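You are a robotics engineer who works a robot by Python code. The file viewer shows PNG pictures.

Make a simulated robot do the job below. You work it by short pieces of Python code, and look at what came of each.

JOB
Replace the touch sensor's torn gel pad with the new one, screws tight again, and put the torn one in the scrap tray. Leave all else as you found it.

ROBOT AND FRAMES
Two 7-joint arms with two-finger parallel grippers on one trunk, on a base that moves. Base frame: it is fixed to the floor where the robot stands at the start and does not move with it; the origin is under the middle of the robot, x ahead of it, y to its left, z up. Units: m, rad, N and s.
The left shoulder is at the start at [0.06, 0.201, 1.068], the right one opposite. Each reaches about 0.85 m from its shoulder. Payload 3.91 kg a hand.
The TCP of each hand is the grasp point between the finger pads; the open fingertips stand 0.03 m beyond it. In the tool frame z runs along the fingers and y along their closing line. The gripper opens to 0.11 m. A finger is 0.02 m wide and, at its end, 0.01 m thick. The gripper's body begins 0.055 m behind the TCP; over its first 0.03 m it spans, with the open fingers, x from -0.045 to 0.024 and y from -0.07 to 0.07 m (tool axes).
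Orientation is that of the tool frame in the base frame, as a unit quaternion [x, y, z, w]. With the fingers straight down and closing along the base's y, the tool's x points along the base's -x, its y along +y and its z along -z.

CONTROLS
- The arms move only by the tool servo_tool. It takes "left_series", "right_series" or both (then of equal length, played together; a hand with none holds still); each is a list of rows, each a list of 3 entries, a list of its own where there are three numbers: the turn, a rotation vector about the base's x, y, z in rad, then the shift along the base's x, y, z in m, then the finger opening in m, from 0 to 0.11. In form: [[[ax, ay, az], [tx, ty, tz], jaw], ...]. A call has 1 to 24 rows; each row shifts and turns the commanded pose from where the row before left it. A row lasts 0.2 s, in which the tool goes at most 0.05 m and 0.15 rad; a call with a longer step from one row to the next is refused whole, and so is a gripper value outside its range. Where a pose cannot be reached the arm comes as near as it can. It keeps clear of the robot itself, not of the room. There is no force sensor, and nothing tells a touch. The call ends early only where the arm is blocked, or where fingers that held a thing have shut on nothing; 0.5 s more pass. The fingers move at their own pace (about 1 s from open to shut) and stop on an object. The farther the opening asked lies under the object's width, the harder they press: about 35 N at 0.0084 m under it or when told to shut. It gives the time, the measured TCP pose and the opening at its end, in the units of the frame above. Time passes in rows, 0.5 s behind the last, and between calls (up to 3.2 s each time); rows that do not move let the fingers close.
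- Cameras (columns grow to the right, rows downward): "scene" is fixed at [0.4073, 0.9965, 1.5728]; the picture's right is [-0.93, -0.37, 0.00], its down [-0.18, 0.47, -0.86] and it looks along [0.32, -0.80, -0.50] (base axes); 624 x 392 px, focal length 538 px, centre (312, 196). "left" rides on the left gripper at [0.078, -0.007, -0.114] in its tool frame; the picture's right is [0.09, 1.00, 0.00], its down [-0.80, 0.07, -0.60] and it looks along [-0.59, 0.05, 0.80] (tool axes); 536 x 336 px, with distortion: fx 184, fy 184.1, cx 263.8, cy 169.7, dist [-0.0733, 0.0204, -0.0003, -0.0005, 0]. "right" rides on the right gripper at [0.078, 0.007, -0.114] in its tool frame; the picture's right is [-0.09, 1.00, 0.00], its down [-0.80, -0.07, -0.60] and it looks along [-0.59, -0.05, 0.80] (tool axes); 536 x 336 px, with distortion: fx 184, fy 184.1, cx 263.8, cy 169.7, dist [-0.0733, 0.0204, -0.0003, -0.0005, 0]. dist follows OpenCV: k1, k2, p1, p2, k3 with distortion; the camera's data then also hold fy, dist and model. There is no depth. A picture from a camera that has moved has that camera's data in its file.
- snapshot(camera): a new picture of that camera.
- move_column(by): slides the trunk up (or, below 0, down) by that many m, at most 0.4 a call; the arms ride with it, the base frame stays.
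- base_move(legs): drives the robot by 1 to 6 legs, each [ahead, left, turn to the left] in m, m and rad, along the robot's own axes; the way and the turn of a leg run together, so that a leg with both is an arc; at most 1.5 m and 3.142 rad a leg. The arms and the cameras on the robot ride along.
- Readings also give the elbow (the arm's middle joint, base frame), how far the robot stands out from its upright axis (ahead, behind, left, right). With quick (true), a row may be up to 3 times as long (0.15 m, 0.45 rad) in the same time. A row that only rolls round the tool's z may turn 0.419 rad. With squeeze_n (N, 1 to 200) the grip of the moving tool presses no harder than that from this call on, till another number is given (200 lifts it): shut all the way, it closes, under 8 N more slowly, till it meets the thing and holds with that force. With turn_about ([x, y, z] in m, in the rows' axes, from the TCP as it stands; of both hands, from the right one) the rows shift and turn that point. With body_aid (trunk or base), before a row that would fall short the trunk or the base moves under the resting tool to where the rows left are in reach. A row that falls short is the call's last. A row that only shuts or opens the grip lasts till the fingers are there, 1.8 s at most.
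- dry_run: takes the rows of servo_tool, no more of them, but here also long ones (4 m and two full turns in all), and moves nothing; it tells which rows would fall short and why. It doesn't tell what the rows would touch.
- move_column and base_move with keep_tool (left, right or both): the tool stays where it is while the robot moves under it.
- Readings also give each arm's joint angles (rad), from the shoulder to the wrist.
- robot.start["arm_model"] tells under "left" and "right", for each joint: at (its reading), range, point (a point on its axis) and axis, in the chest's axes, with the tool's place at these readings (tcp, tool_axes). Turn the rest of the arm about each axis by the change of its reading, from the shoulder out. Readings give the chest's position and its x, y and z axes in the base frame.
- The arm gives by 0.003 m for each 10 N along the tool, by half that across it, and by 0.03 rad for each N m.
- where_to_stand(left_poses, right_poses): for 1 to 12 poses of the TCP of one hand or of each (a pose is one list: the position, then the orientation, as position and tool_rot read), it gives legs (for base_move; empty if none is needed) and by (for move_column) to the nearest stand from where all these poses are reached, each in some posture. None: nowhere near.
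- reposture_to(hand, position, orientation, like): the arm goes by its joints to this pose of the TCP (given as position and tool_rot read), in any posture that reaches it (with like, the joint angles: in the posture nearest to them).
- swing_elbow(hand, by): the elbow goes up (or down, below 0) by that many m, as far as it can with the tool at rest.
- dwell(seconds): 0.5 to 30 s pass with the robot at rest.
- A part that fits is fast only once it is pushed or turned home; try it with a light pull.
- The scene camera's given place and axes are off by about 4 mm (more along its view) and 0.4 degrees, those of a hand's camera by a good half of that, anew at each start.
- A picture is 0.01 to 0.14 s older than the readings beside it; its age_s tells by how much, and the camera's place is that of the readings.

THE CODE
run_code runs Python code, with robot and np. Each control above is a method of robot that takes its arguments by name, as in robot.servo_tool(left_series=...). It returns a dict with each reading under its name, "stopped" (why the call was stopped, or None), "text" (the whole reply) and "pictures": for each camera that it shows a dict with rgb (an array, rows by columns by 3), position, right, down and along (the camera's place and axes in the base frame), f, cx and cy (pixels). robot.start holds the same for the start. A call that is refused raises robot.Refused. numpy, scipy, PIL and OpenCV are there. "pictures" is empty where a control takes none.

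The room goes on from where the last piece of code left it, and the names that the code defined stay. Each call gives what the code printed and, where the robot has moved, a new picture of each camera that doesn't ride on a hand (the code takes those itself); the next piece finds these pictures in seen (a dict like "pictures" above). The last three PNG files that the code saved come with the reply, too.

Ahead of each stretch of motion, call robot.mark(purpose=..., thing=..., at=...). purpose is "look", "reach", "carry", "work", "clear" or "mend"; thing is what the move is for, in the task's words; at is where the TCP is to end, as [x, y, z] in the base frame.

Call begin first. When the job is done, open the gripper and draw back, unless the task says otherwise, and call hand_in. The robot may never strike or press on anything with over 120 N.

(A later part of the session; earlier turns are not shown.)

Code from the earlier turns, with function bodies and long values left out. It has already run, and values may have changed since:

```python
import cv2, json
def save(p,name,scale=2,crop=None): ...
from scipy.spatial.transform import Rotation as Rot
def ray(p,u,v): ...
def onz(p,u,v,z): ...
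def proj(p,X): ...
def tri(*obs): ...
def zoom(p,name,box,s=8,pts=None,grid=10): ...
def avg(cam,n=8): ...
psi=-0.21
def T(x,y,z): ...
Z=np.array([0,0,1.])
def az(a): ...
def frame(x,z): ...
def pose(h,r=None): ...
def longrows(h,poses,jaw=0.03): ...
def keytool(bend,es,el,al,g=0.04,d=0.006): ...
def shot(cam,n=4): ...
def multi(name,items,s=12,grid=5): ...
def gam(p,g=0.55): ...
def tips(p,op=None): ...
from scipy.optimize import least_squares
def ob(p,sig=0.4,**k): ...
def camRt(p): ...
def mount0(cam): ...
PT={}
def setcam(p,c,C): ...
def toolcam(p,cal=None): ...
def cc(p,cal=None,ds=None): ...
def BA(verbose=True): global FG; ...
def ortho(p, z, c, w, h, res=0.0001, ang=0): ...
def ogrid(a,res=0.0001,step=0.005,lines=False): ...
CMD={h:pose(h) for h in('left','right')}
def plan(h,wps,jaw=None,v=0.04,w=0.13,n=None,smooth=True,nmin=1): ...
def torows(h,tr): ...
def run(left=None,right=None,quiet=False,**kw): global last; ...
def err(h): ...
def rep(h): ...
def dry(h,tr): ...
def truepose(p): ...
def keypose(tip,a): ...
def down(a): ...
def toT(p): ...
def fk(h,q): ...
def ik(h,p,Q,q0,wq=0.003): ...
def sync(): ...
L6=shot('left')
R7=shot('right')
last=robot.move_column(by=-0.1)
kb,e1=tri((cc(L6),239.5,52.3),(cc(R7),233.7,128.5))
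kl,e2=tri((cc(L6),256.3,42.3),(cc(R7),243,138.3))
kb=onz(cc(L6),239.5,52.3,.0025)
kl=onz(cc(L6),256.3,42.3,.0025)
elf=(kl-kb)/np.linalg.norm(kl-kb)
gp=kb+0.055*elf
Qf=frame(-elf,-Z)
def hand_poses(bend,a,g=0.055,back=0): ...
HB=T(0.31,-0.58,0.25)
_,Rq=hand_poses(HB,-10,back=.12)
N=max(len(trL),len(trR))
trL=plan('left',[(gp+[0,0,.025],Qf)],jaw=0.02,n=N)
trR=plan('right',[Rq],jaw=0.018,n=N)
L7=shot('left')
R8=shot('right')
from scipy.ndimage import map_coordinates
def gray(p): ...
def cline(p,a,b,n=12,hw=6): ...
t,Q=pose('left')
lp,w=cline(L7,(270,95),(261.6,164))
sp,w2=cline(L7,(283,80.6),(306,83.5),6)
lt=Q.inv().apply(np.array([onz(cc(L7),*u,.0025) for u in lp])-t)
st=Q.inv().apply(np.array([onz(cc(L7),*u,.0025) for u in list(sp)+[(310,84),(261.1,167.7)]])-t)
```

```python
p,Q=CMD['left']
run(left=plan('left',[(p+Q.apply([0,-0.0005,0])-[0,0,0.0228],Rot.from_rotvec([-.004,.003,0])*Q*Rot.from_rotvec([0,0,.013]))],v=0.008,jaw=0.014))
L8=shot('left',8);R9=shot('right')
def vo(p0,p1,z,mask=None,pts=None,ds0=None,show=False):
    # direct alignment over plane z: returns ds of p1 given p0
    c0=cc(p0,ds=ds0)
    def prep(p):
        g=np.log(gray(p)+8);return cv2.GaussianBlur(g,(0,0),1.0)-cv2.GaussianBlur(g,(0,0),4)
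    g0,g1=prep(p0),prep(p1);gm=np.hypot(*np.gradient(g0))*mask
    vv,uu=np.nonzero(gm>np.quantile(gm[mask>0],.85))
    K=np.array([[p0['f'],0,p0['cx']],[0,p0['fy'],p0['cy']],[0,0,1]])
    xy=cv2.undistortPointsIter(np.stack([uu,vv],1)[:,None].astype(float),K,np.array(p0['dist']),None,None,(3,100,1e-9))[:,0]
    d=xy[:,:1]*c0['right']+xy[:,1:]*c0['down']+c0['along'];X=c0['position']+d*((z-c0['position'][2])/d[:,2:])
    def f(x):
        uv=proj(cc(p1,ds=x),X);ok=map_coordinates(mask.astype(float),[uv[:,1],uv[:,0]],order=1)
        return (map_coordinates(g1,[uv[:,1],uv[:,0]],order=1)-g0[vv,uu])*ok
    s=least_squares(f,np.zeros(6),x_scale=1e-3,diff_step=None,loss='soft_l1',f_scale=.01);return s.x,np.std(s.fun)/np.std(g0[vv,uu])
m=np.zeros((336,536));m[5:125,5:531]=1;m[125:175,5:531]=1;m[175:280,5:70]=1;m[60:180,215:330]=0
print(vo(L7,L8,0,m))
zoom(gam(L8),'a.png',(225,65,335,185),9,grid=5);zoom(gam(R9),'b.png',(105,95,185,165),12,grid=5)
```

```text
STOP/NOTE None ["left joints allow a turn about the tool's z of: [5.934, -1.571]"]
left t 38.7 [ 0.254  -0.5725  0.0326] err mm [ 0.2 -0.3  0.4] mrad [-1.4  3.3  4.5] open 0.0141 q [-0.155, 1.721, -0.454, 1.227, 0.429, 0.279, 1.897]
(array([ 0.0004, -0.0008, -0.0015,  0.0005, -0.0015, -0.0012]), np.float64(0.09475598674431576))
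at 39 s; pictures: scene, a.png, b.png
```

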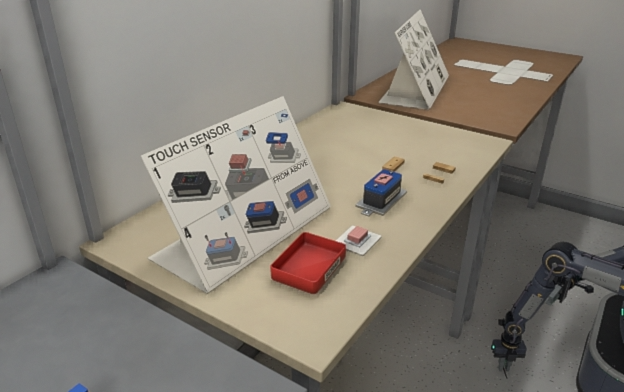

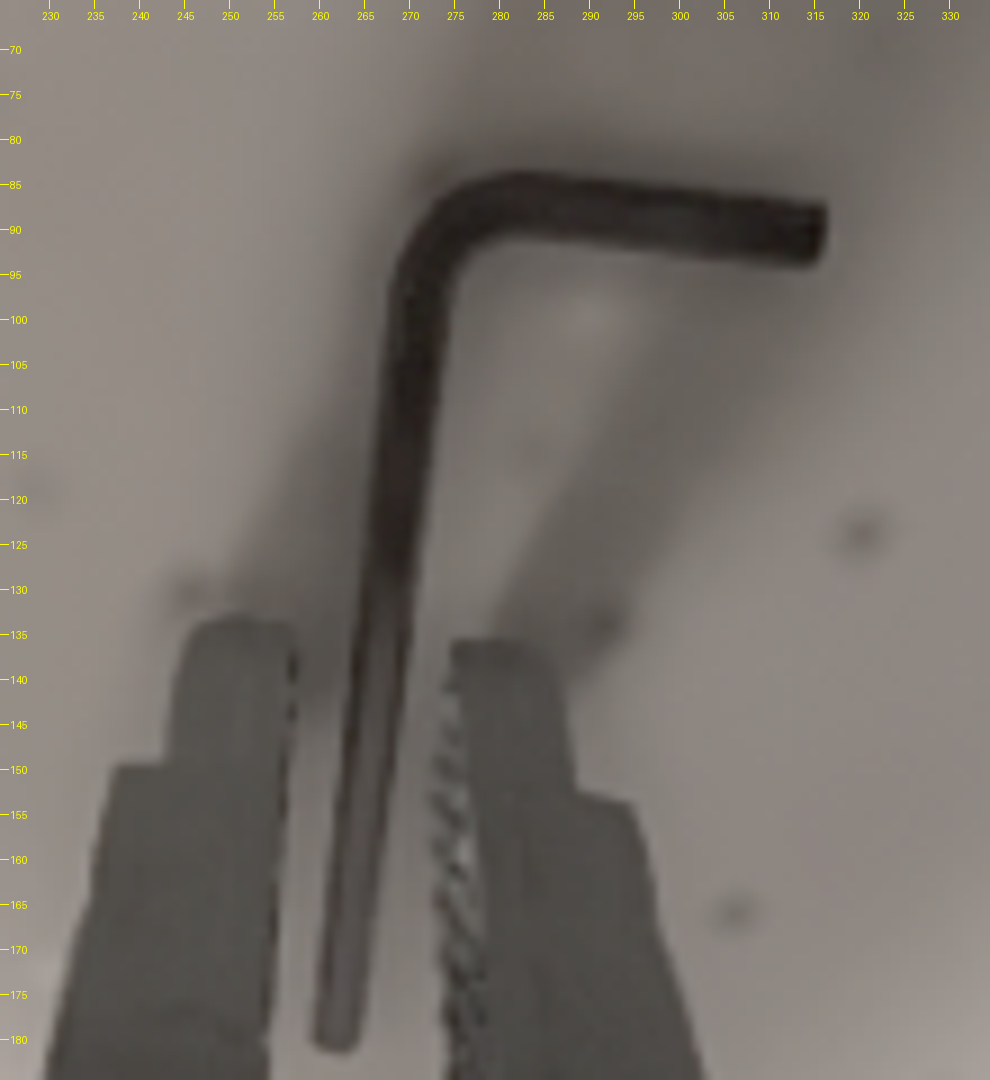

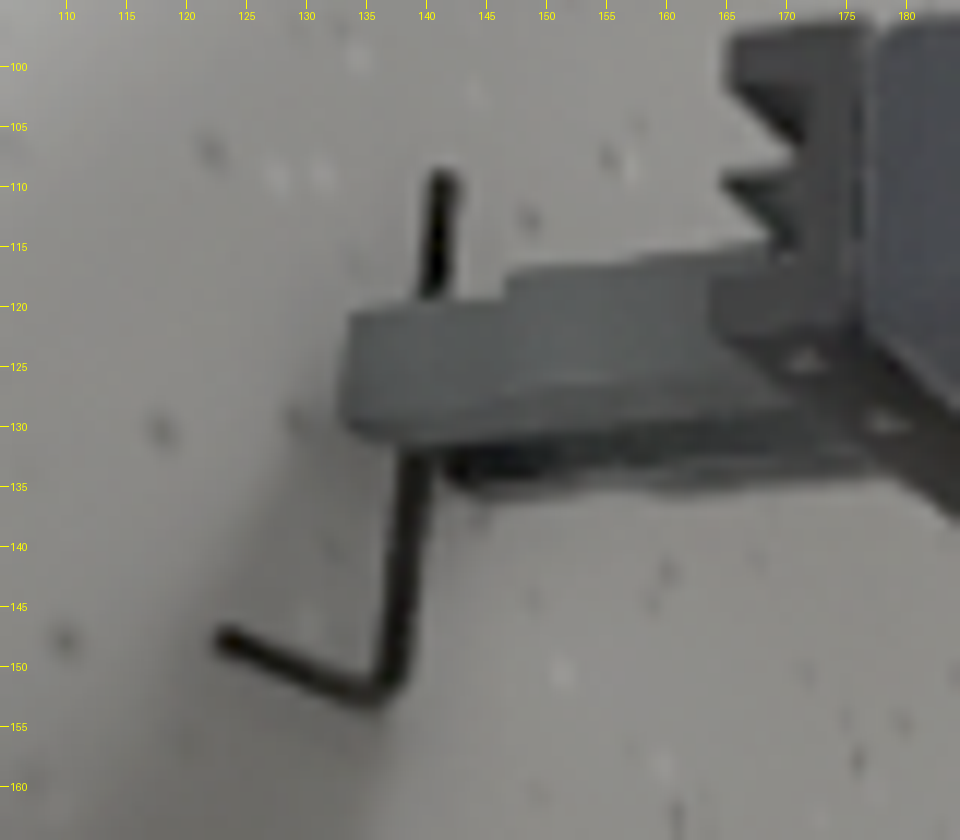

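```python
def hold(h,j,n=1): return [(CMD[h][0],CMD[h][1],j)]*n
run(left=hold('left',0.0),squeeze_n=7.9)
L9=shot('left',8);R10=shot('right')
print(vo(L7,L9,0,m))
zoom(gam(L9),'a.png',(225,65,335,185),9,grid=5);zoom(gam(R10),'b.png',(105,95,185,165),12,grid=5)
```

```text
STOP/NOTE None ["left joints allow a turn about the tool's z of: [5.934, -1.571]"]
left t 39.7 [ 0.2547 -0.5745  0.0325] err mm [ 0.9 -2.3  0.3] mrad [2.1 8.2 2.8] open 0.0046 q [-0.157, 1.723, -0.457, 1.227, 0.429, 0.284, 1.901]
(array([-0.0001,  0.001 , -0.0007, -0.0012, -0.0048,  0.0005]), np.float64(0.0921559138354897))
at 40 s; pictures: scene, a.png, b.png
```

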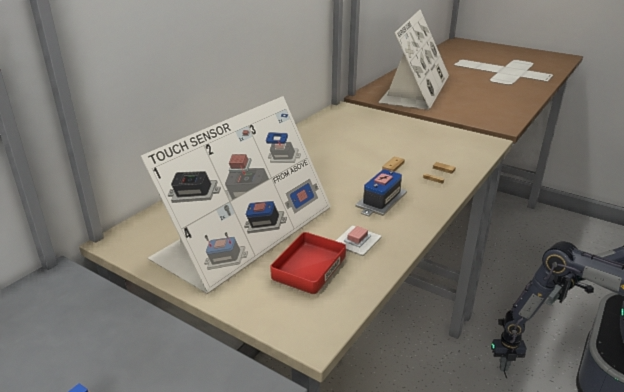

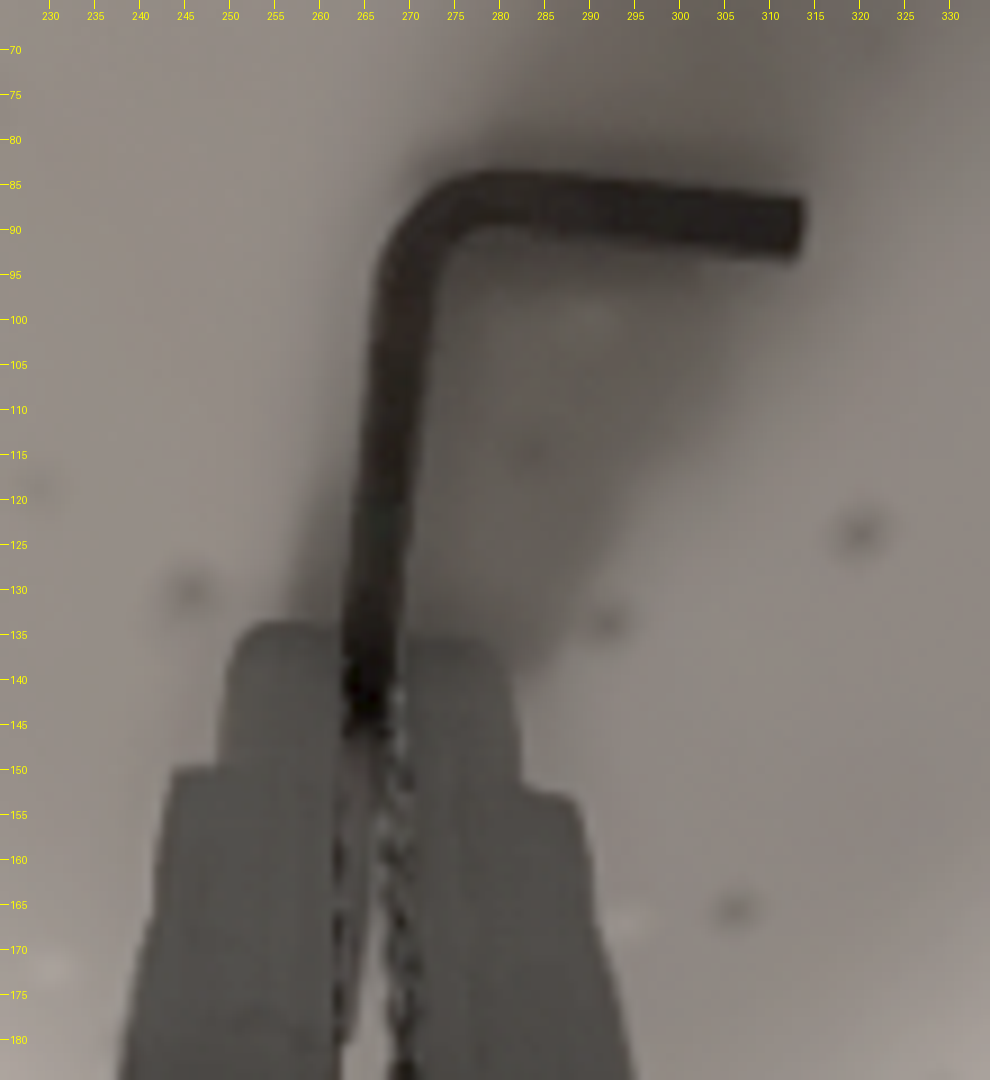

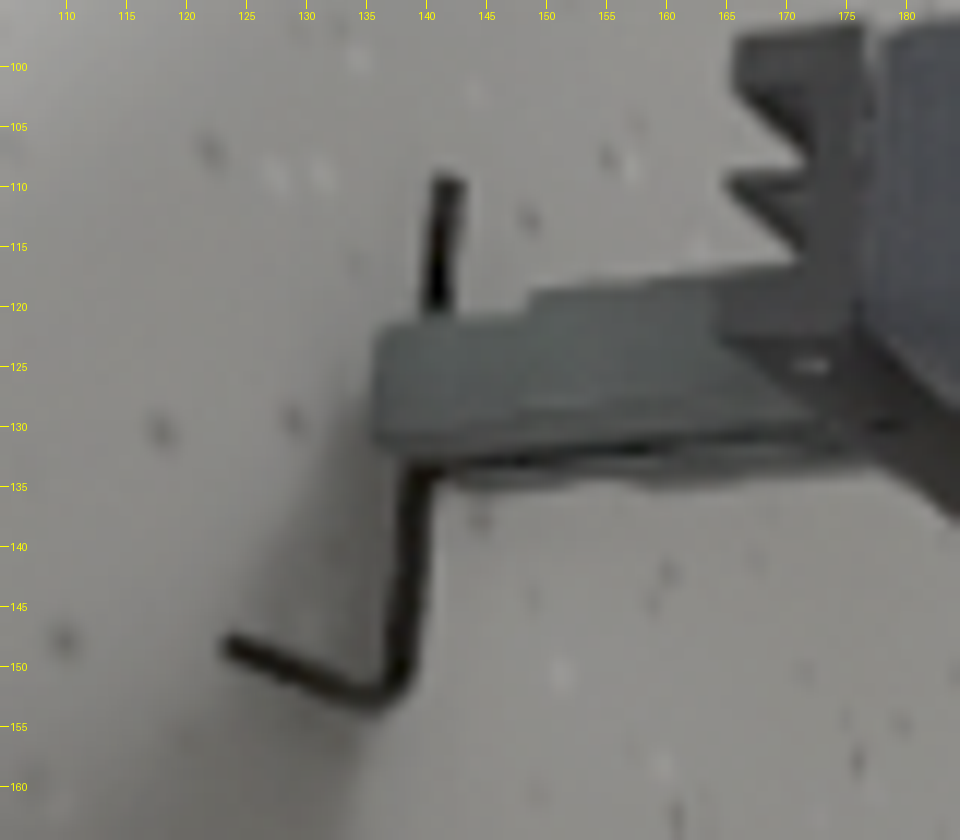

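```python
p,Q=CMD['left']
run(left=plan('left',[(p+[0,0,.012],Q)],v=0.008,smooth=False))
L10=shot('left',8);R11=shot('right')
print(vo(L7,L10,0,m))
multi('a.png',[(gam(L9),(240,70,325,190)),(gam(L10),(240,70,325,190))],9);zoom(gam(R11),'b.png',(105,95,185,165),12,grid=5)
```

```text
STOP/NOTE None ["left joints allow a turn about the tool's z of: [6.109, -1.571]"]
left t 40.7 [ 0.2557 -0.5723  0.0434] err mm [ 1.9 -0.1 -0.8] mrad [2.1 8.2 4.4] open 0.0051 q [-0.171, 1.691, -0.457, 1.262, 0.431, 0.284, 1.897]
(array([-0.0009, -0.0013, -0.0005,  0.0002, -0.004 , -0.001 ]), np.float64(0.13493911089349866))
at 41 s; pictures: scene, a.png, b.png
```

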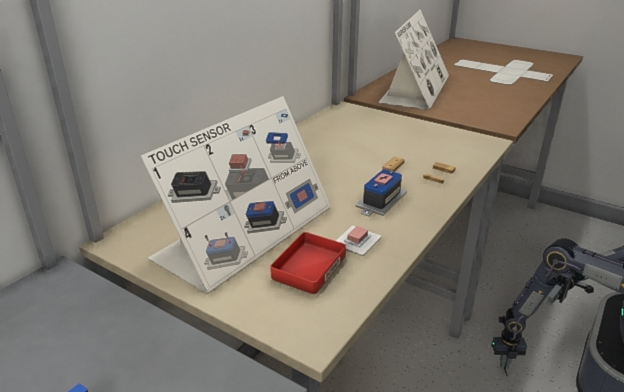

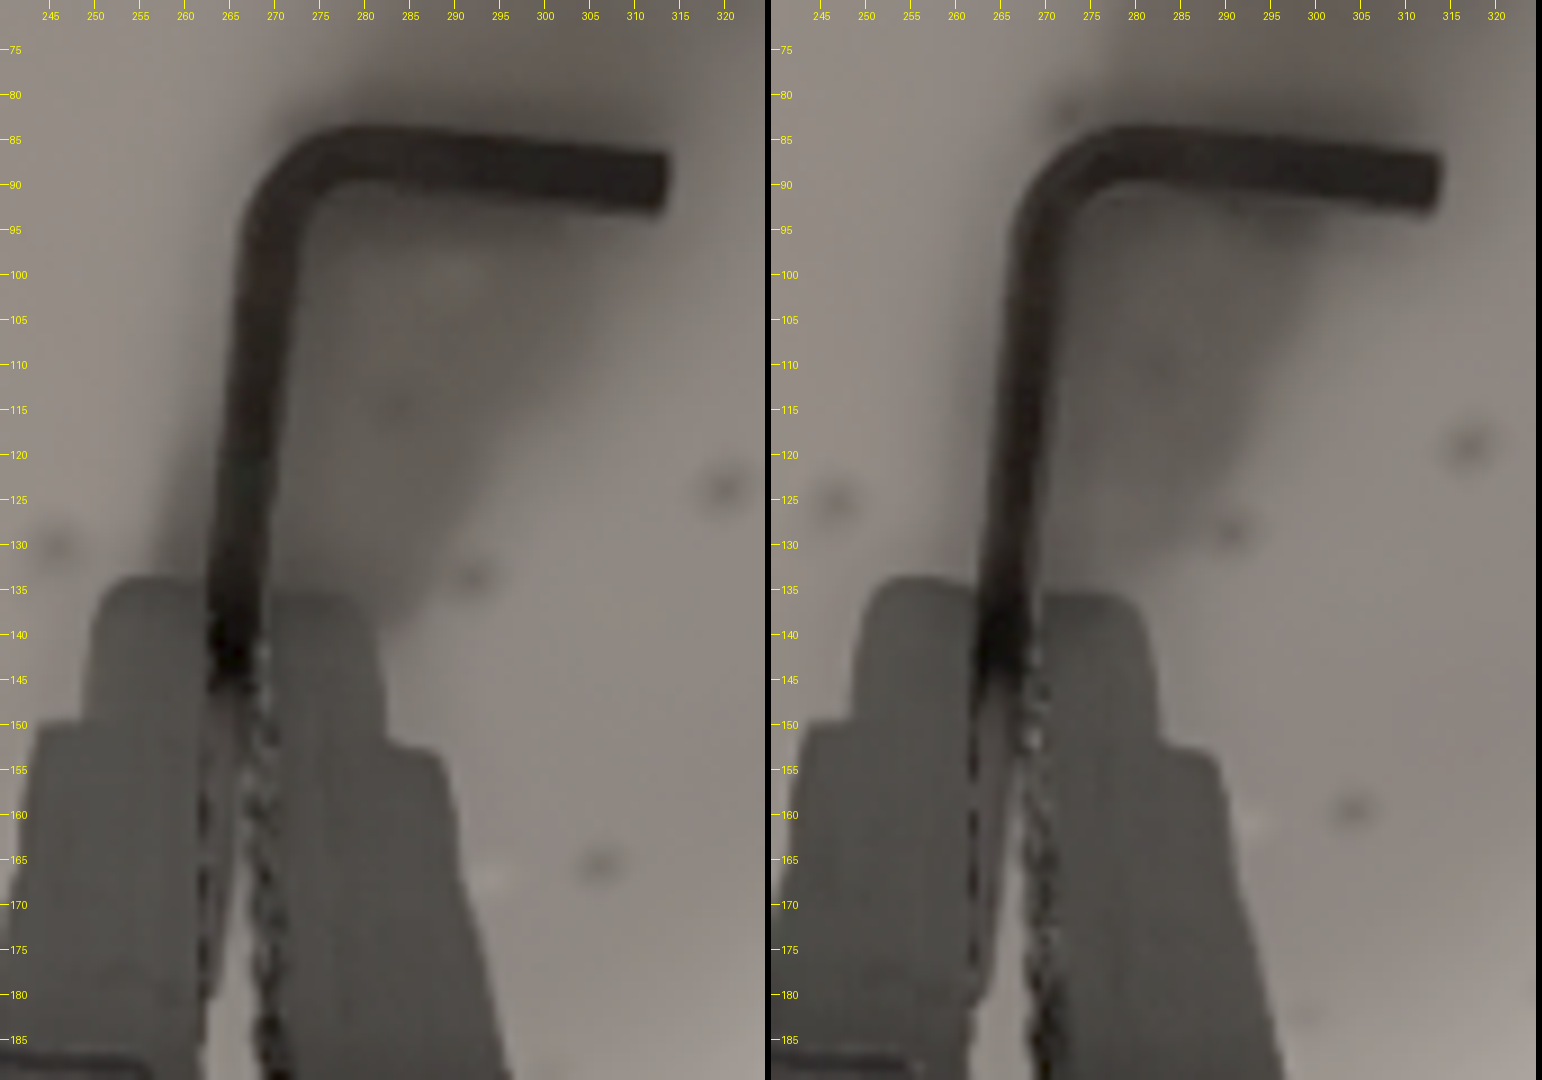

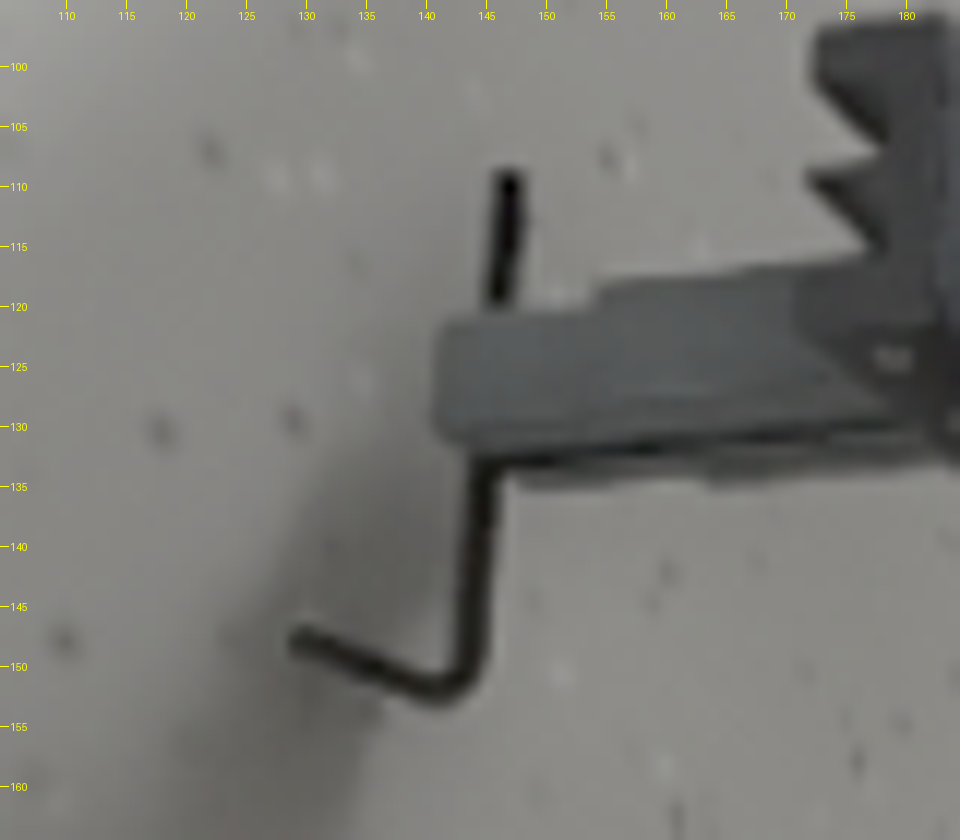

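```python
def keyimg(p):
    lp,_=cline(p,(269.5,100),(266,130),4);sp,_=cline(p,(284,86.7),(310,89.3),4);return np.round([lp[0,0],lp[-1,0],sp[0,1],sp[-1,1]],2)
print(keyimg(L9),keyimg(L10))
Lp,Rp=hand_poses(HB,-10,g=0.051)
p,Q=CMD['left'];tr=plan('left',[(p+[0,0,.015],Q),Lp],w=0.14);dry('left',tr);print(len(tr))
run(left=tr[:9]);L11=shot('left');print(keyimg(L11))
if abs(keyimg(L11)-keyimg(L10)).max()<1:
    run(left=tr[9:]);L11=shot('left');print(keyimg(L11))
R12=shot('right')
save(gam(L11),'l.png',2.5);save(gam(R12),'r.png',2.5)
```

```text
[269.1  266.05  86.7   89.8 ] [268.85 266.1   86.8   89.75]
every row is in reach
19
STOP/NOTE None ["left joints allow a turn about the tool's z of: [5.061, -2.618]"]
left t 42.9 [ 0.2427 -0.6066  0.1564] err mm [ 0.   1.8 -3.1] mrad [ 3.2  2.4 -2.7] open 0.0051 q [-0.278, 1.377, -0.328, 1.548, -0.068, 0.304, 1.312]
[269.05 266.2   87.4   89.9 ]
STOP/NOTE None ["left joints allow a turn about the tool's z of: [4.014, -3.665]"]
left t 45.3 [ 0.2315 -0.6507  0.2749] err mm [ 1.9  0.3 -2.6] mrad [6.3 0.8 2.3] open 0.0051 q [-0.311, 1.077, -0.103, 1.681, -0.506, 0.536, 0.522]
[269.1  266.15  87.4   89.95]
at 45 s; pictures: scene, l.png, r.png
```

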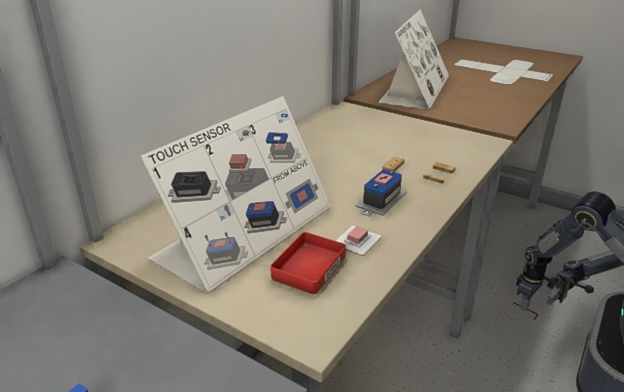

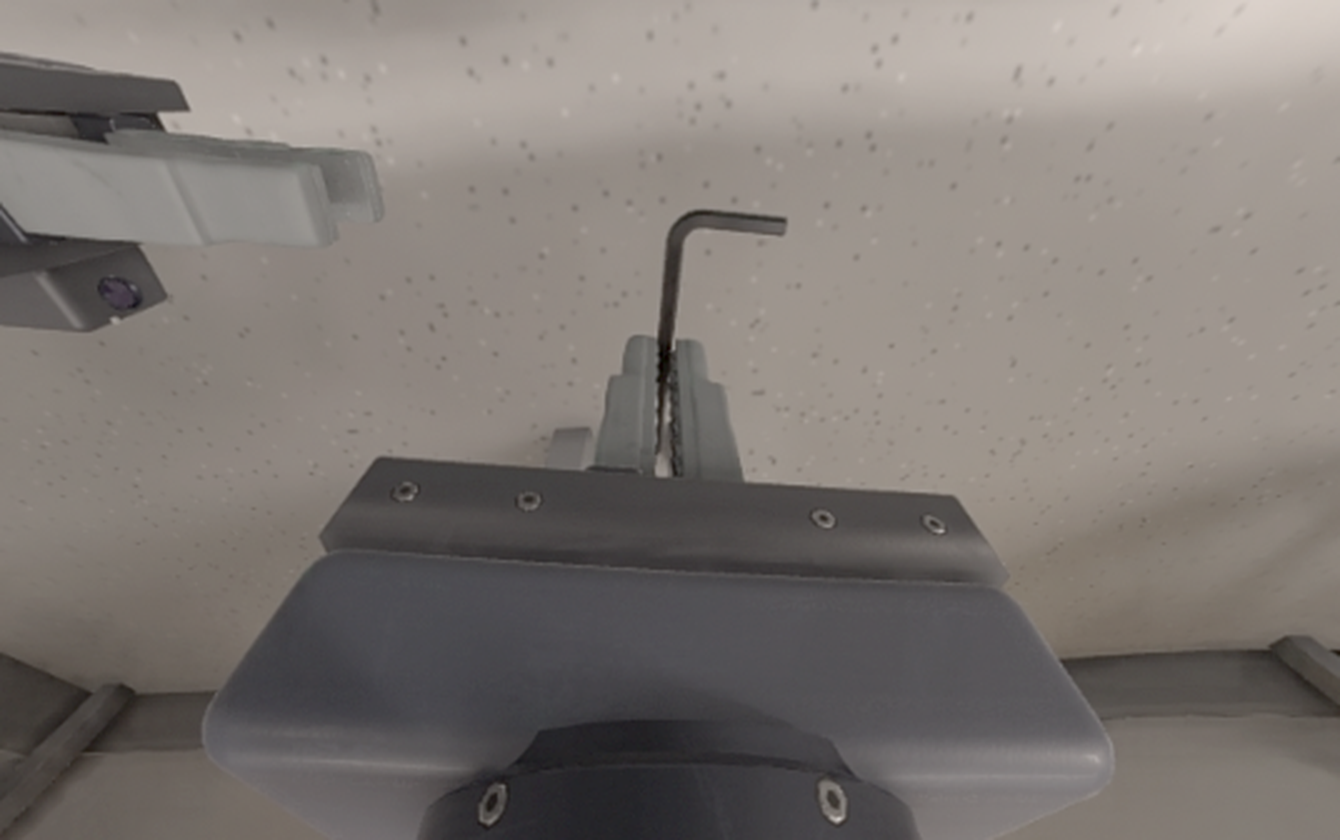

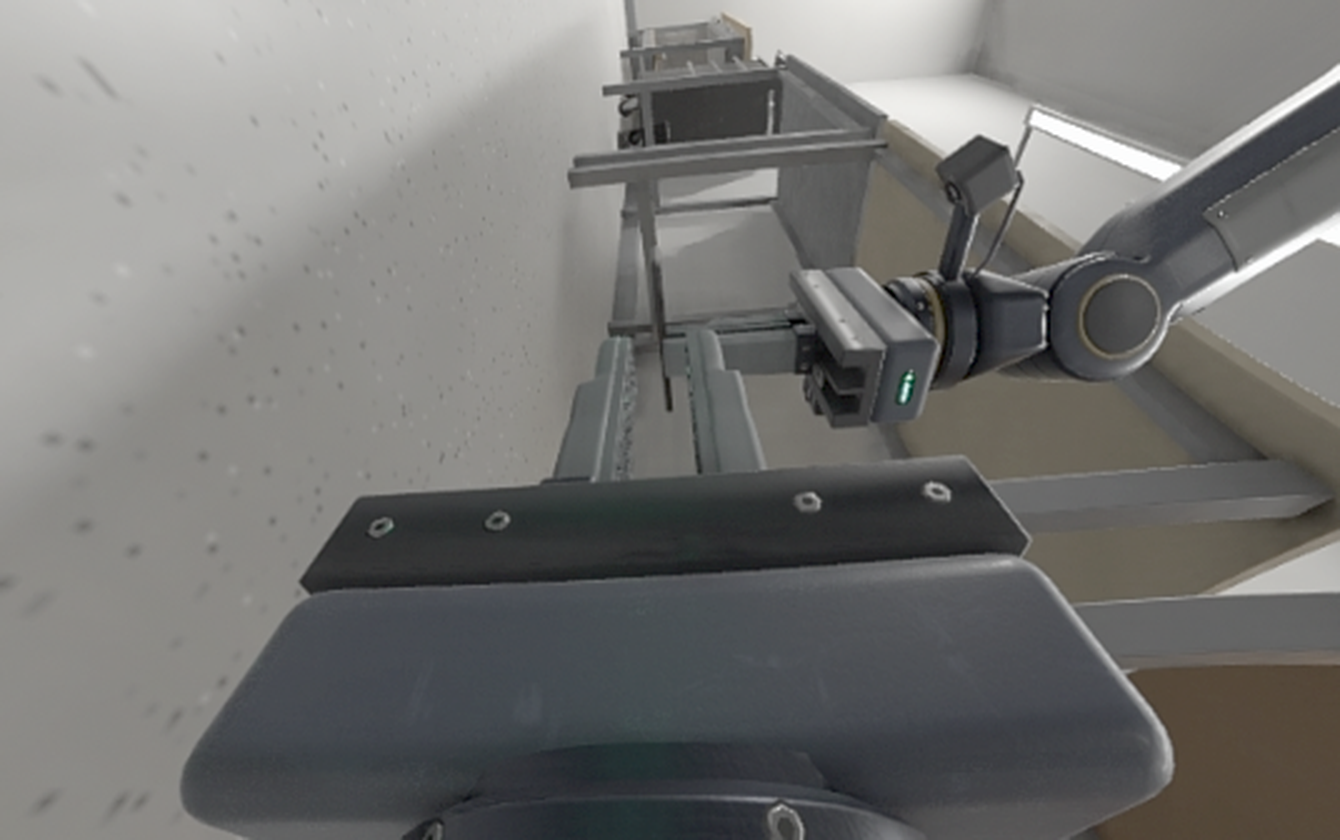

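```python
tL=toolcam(L11);tR=toolcam(R12)
def onplane(c,u,v,n,d0):
    o,d=ray(c,u,v);n=np.array(n,float);return o+d*(d0-o@n)/(d@n)
kL_=np.array([onplane(tL,u,v,Z,0.028) for u,v in[(269.1,100),(266.1,130),(284,87.2),(310,89.9),(314.3,90.3)]]);print(kL_)
bx=kL_[2:,0].mean()
t,Q=pose('left');KW=t+Q.apply([[bx,0,.028],[bx,.0325,.028],[bx-.0915,0,.028],[bx-.02,0,.028]])
t2,Q2=pose('right');KR=Q2.inv().apply(KW-t2);print(KR)
tp=tips(R12)
multi('a.png',[(gam(R12),(240,95,300,175),proj(tR,KR)),(gam(L11),(105,50,165,110),proj(cc(L11),tp))],12)
```

```text
[[ 0.0398 -0.0003  0.028 ]
 [ 0.0147 -0.0003  0.028 ]
 [ 0.0502  0.0097  0.028 ]
 [ 0.0502  0.0294  0.028 ]
 [ 0.0503  0.0327  0.028 ]]
[[ 0.0009  0.0001  0.1291]
 [ 0.0009  0.0003  0.1616]
 [-0.0906  0.0001  0.1293]
 [-0.0191  0.0001  0.1291]]
at 45 s; pictures: a.png
```

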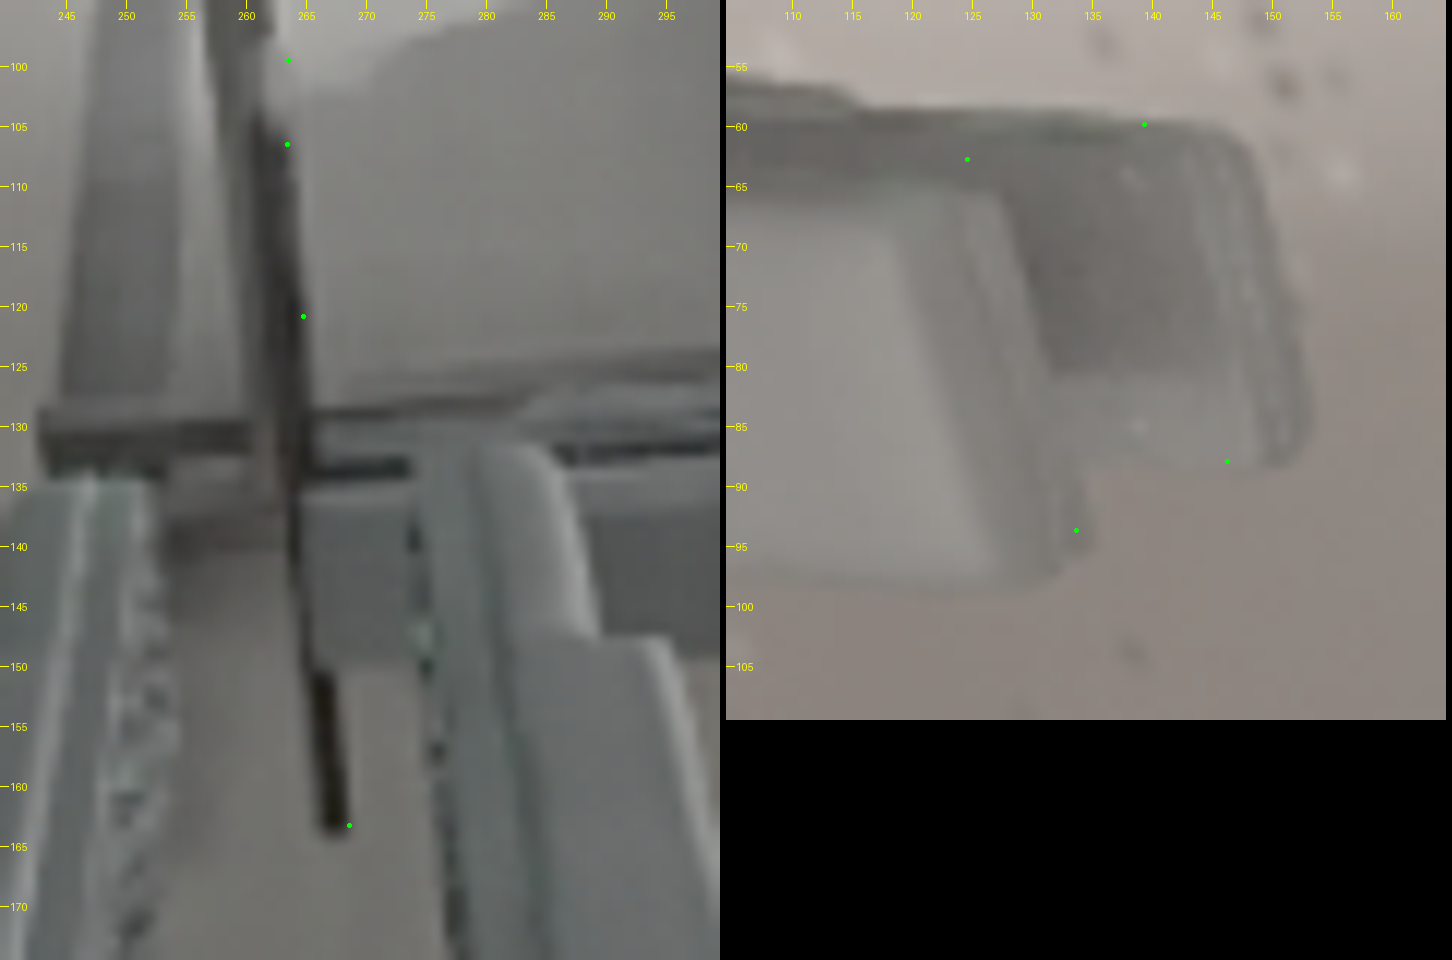

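```python
p,Q=CMD['right']
run(right=plan('right',[(p+Q.apply([-0.0025,-0.002,0.1165]),Q)],v=0.025))
L12=shot('left');R13=shot('right')
t,Q=pose('left');KW=t+Q.apply([[bx,0,.028],[bx,.0325,.028],[bx-.0915,0,.028],[bx-.02,0,.028]])
t2,Q2=pose('right');KR=Q2.inv().apply(KW-t2);print(KR)
KR0=KR.copy();KR0[:,1]=0
multi('a.png',[(gam(R13),(235,115,295,200),proj(tR,KR0)),(gam(L12),(250,60,330,145),proj(cc(L12),tips(R13)))],11)
```

```text
STOP/NOTE None ["right joints allow a turn about the tool's z of: [4.712, -2.269]"]
right t 47.1 [ 0.1854 -0.6431  0.245 ] err mm [ 0.9  3.2 -3. ] mrad [0.5 2.8 3.1] open 0.0178 q [0.991, 2.026, 0.88, 1.583, -0.084, 0.456, -0.756]
[[ 0.0047  0.0019  0.0101]
 [ 0.0048  0.0021  0.0426]
 [-0.0868  0.0019  0.0104]
 [-0.0153  0.0019  0.0102]]
at 47 s; pictures: scene, a.png
```

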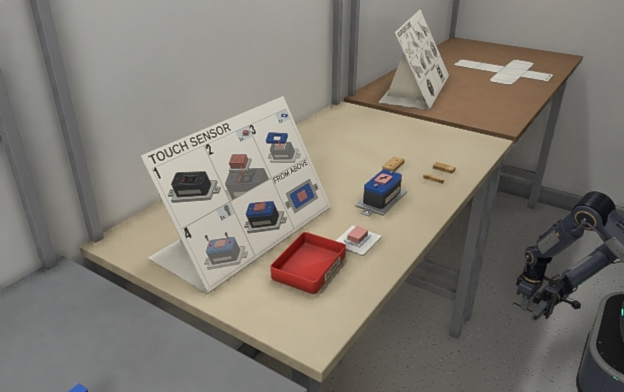

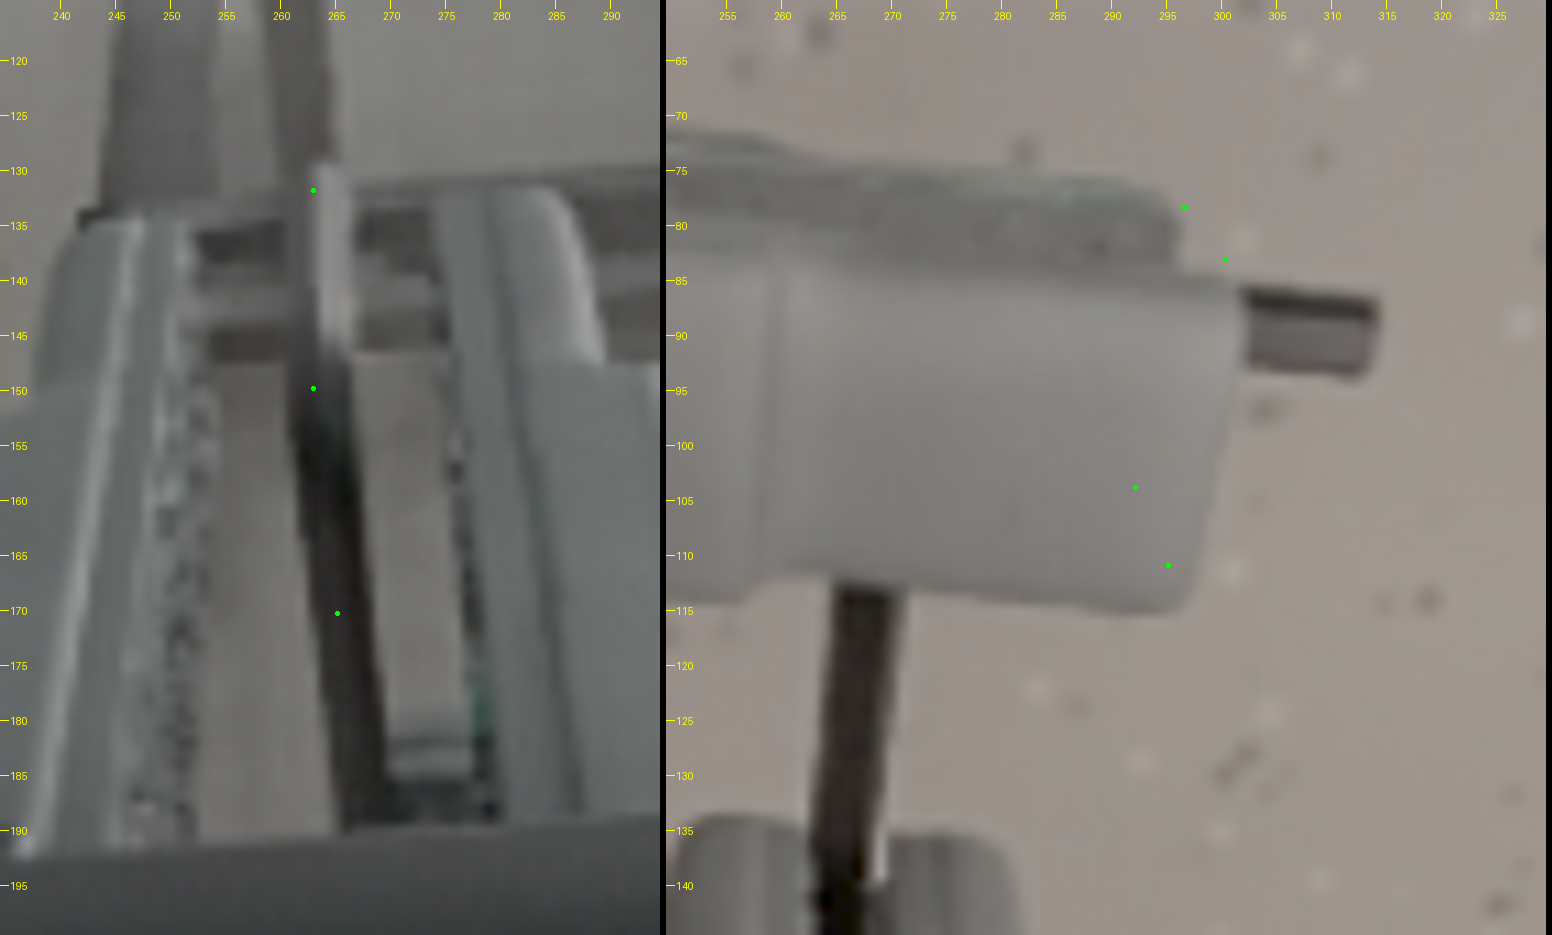

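```python
run(right=hold('right',0.0),squeeze_n=15)
R14=shot('right');L13=shot('left')
multi('a.png',[(gam(R14),(235,115,295,200),proj(tR,KR0)),(gam(L13),(250,60,330,145))],11)
```

```text
STOP/NOTE None ["right joints allow a turn about the tool's z of: [4.712, -2.269]"]
right t 48.8 [ 0.1856 -0.6428  0.2448] err mm [ 1.1  3.5 -3.2] mrad [6.1 1.7 0.3] open 0.0046 q [0.997, 2.035, 0.883, 1.578, -0.087, 0.463, -0.761]
at 49 s; pictures: scene, a.png
```

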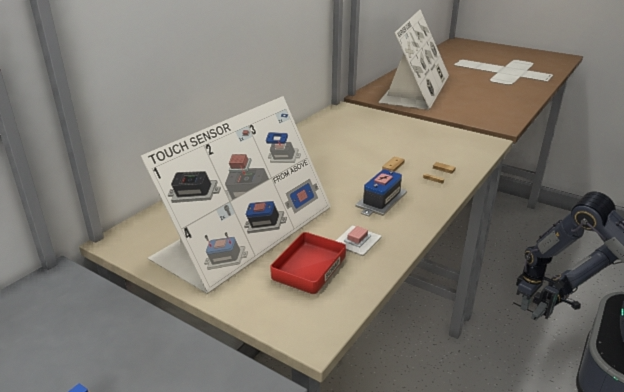

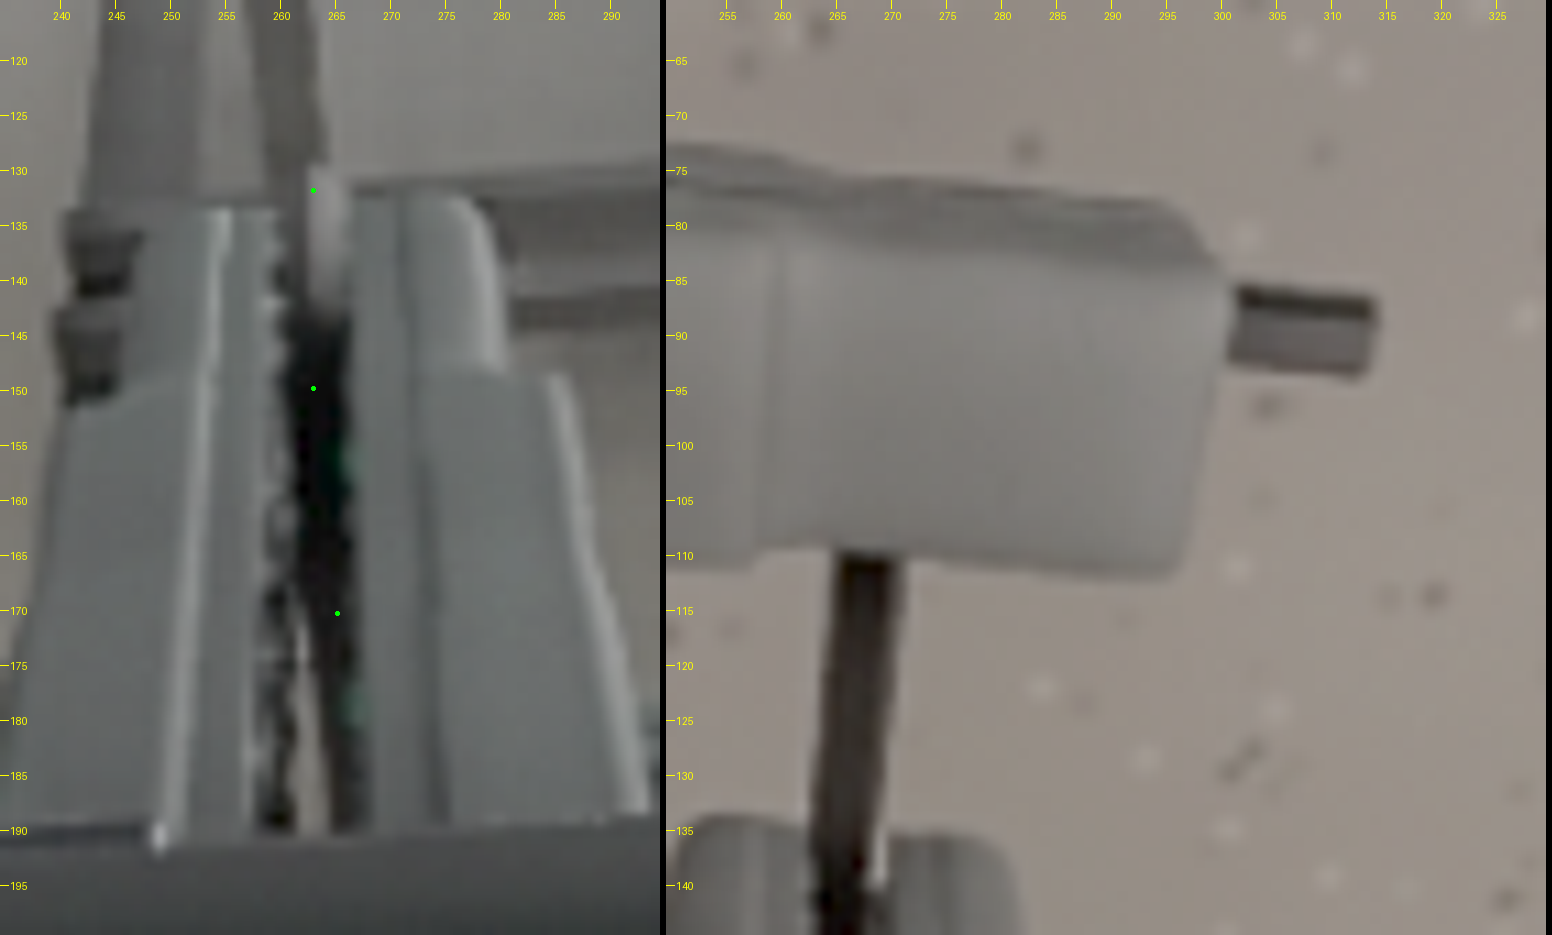

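```python
p,Q=CMD['left']
gl=(T(0.31,-0.42,0.52),down(180))
trL=hold('left',0.02)+plan('left',[(p+[0,0,.03],Q),gl],jaw=0.02)
dry('left',trL);run(left=trL)
R15=shot('right');print(last['right_opening'])
multi('a.png',[(gam(R14),(235,115,295,200)),(gam(R15),(235,115,295,200))],11)
gr=(T(0.32,-0.68,0.52),down(180))
trR=plan('right',[gr]);dry('right',trR)
```

```text
every row is in reach
STOP/NOTE None ["left joints allow a turn about the tool's z of: [3.316, -4.189]"]
left t 52.0 [ 0.217  -0.4755  0.5187] err mm [ 1.4 -0.1 -1.3] mrad [-0.4 -4.  -4.5] open 0.0204 q [-0.136, 0.274, -0.099, 1.859, -0.375, 1.049, 0.209]
0.0046
every row is in reach
at 52 s; pictures: scene, a.png
```

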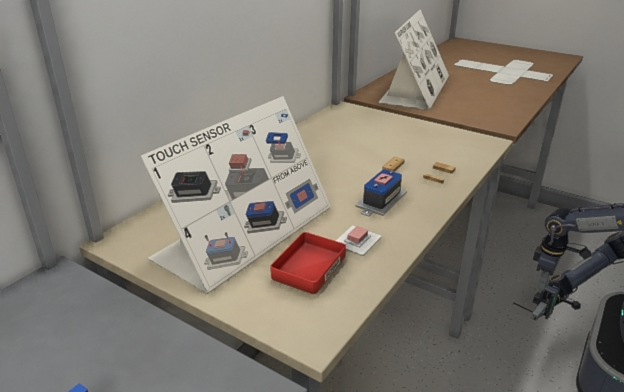

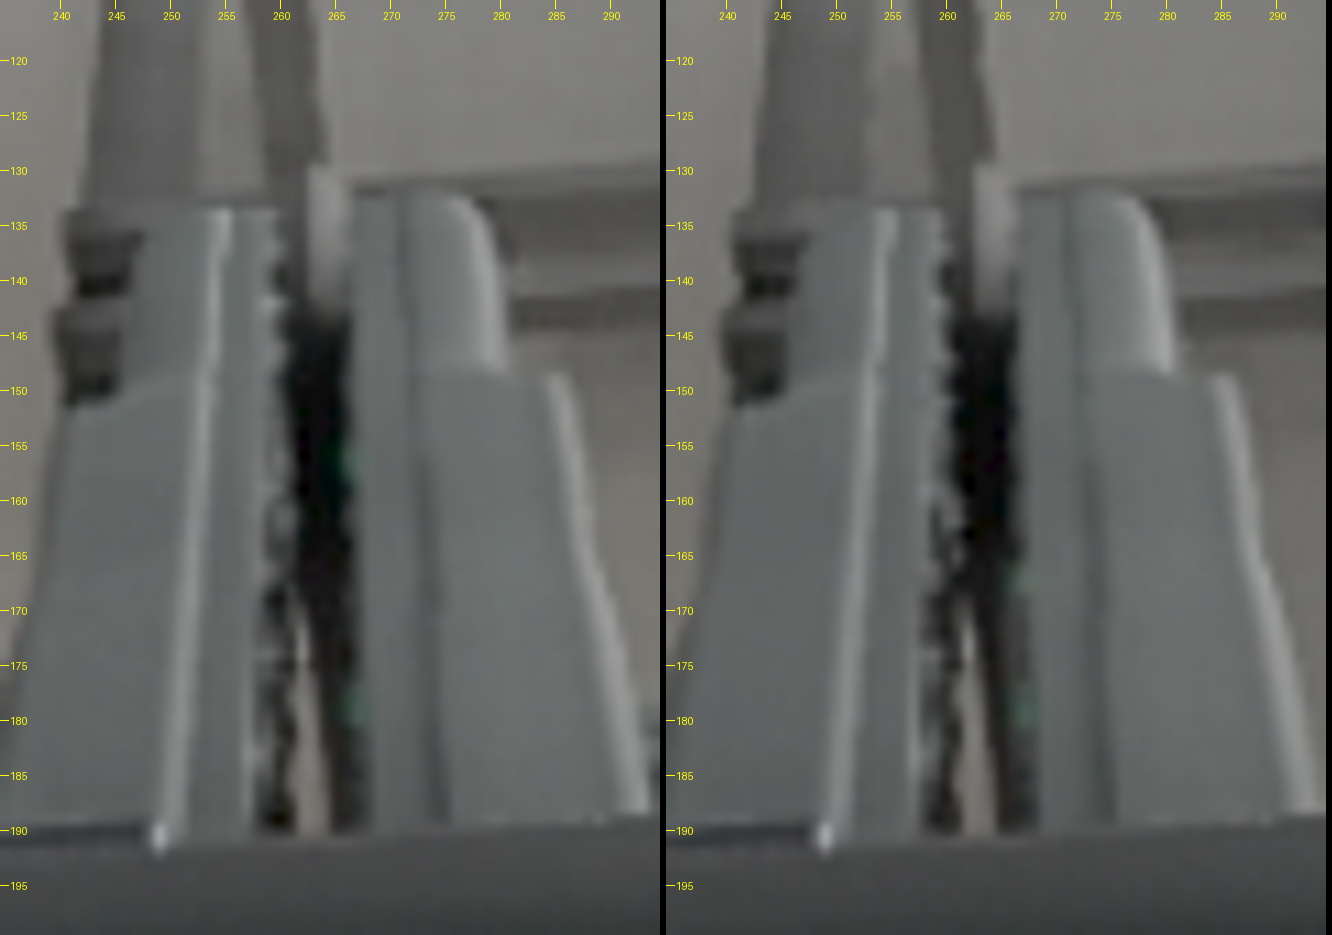

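```python
robot.mark(purpose='carry',thing='hex key to the left screw',at=(PT['sL']+[0,0,.045]).tolist())
run(right=trR)
assert last['right_opening']>0.004
R16=shot('right');L14=shot('left')
last=robot.move_column(by=0.4);assert not last['stopped']
last=robot.move_column(by=0.1);assert not last['stopped']
x,y,hd=last['robot x, y, heading'];d=Rot.from_euler('z',-hd).apply(T(0.225,-0.11,0)-[x,y,0]);print(d,last['right_opening'],pose('left')[0],pose('right')[0])
last=robot.base_move(legs=[[float(d[0]),float(d[1]),0.0]]);sync();print(last['text'])
R17=shot('right');L15=shot('left')
save(L15,'l.png',2.5);save(R17,'r.png',2.5)
```

```text
STOP/NOTE None ["right joints allow a turn about the tool's z of: [3.316, -4.189]"]
right t 55.3 [ 0.1724 -0.7325  0.5183] err mm [ 1.2 -0.7 -1.7] mrad [-0.2 -2.   1.7] open 0.0046 q [-0.756, 0.586, -0.279, 1.691, -0.175, 1.058, 0.627]
[0.3414 0.5508 0.    ] 0.0046 [ 0.2189 -0.475   1.0168] [ 0.1741 -0.7309  1.017 ]
t: 66.3
left_position: [0.6597, 0.0252, 1.0179]
left_tool_rot: [0.095, 0.996, 0.0, 0.002]
left_opening: 0.0204
left_joint angles: [-0.108, 0.276, -0.07, 1.857, -0.384, 1.052, 0.216]
left_elbow: [0.4057, 0.1331, 1.3792]
right_position: [0.6195, -0.2338, 1.0178]
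right_tool_rot: [0.093, 0.996, 0.0, 0.0]
right_opening: 0.0046
right_joint angles: [-0.766, 0.592, -0.291, 1.689, -0.166, 1.058, 0.621]
right_elbow: [0.3725, -0.349, 1.3759]
trunk travel left (down, up): [-0.512, 0.078]
robot x, y, heading: [0.2066, -0.1424, -0.167]
stands out: [0.477, 0.287, 0.37, 0.298]
chest position: [0.2084, -0.1435, 1.0676]
chest axes: [[0.9863, -0.1652, -0.0018], [0.1652, 0.9863, -0.0007], [0.0019, 0.0004, 1.0]]
at 66 s; pictures: scene, l.png, r.png
```

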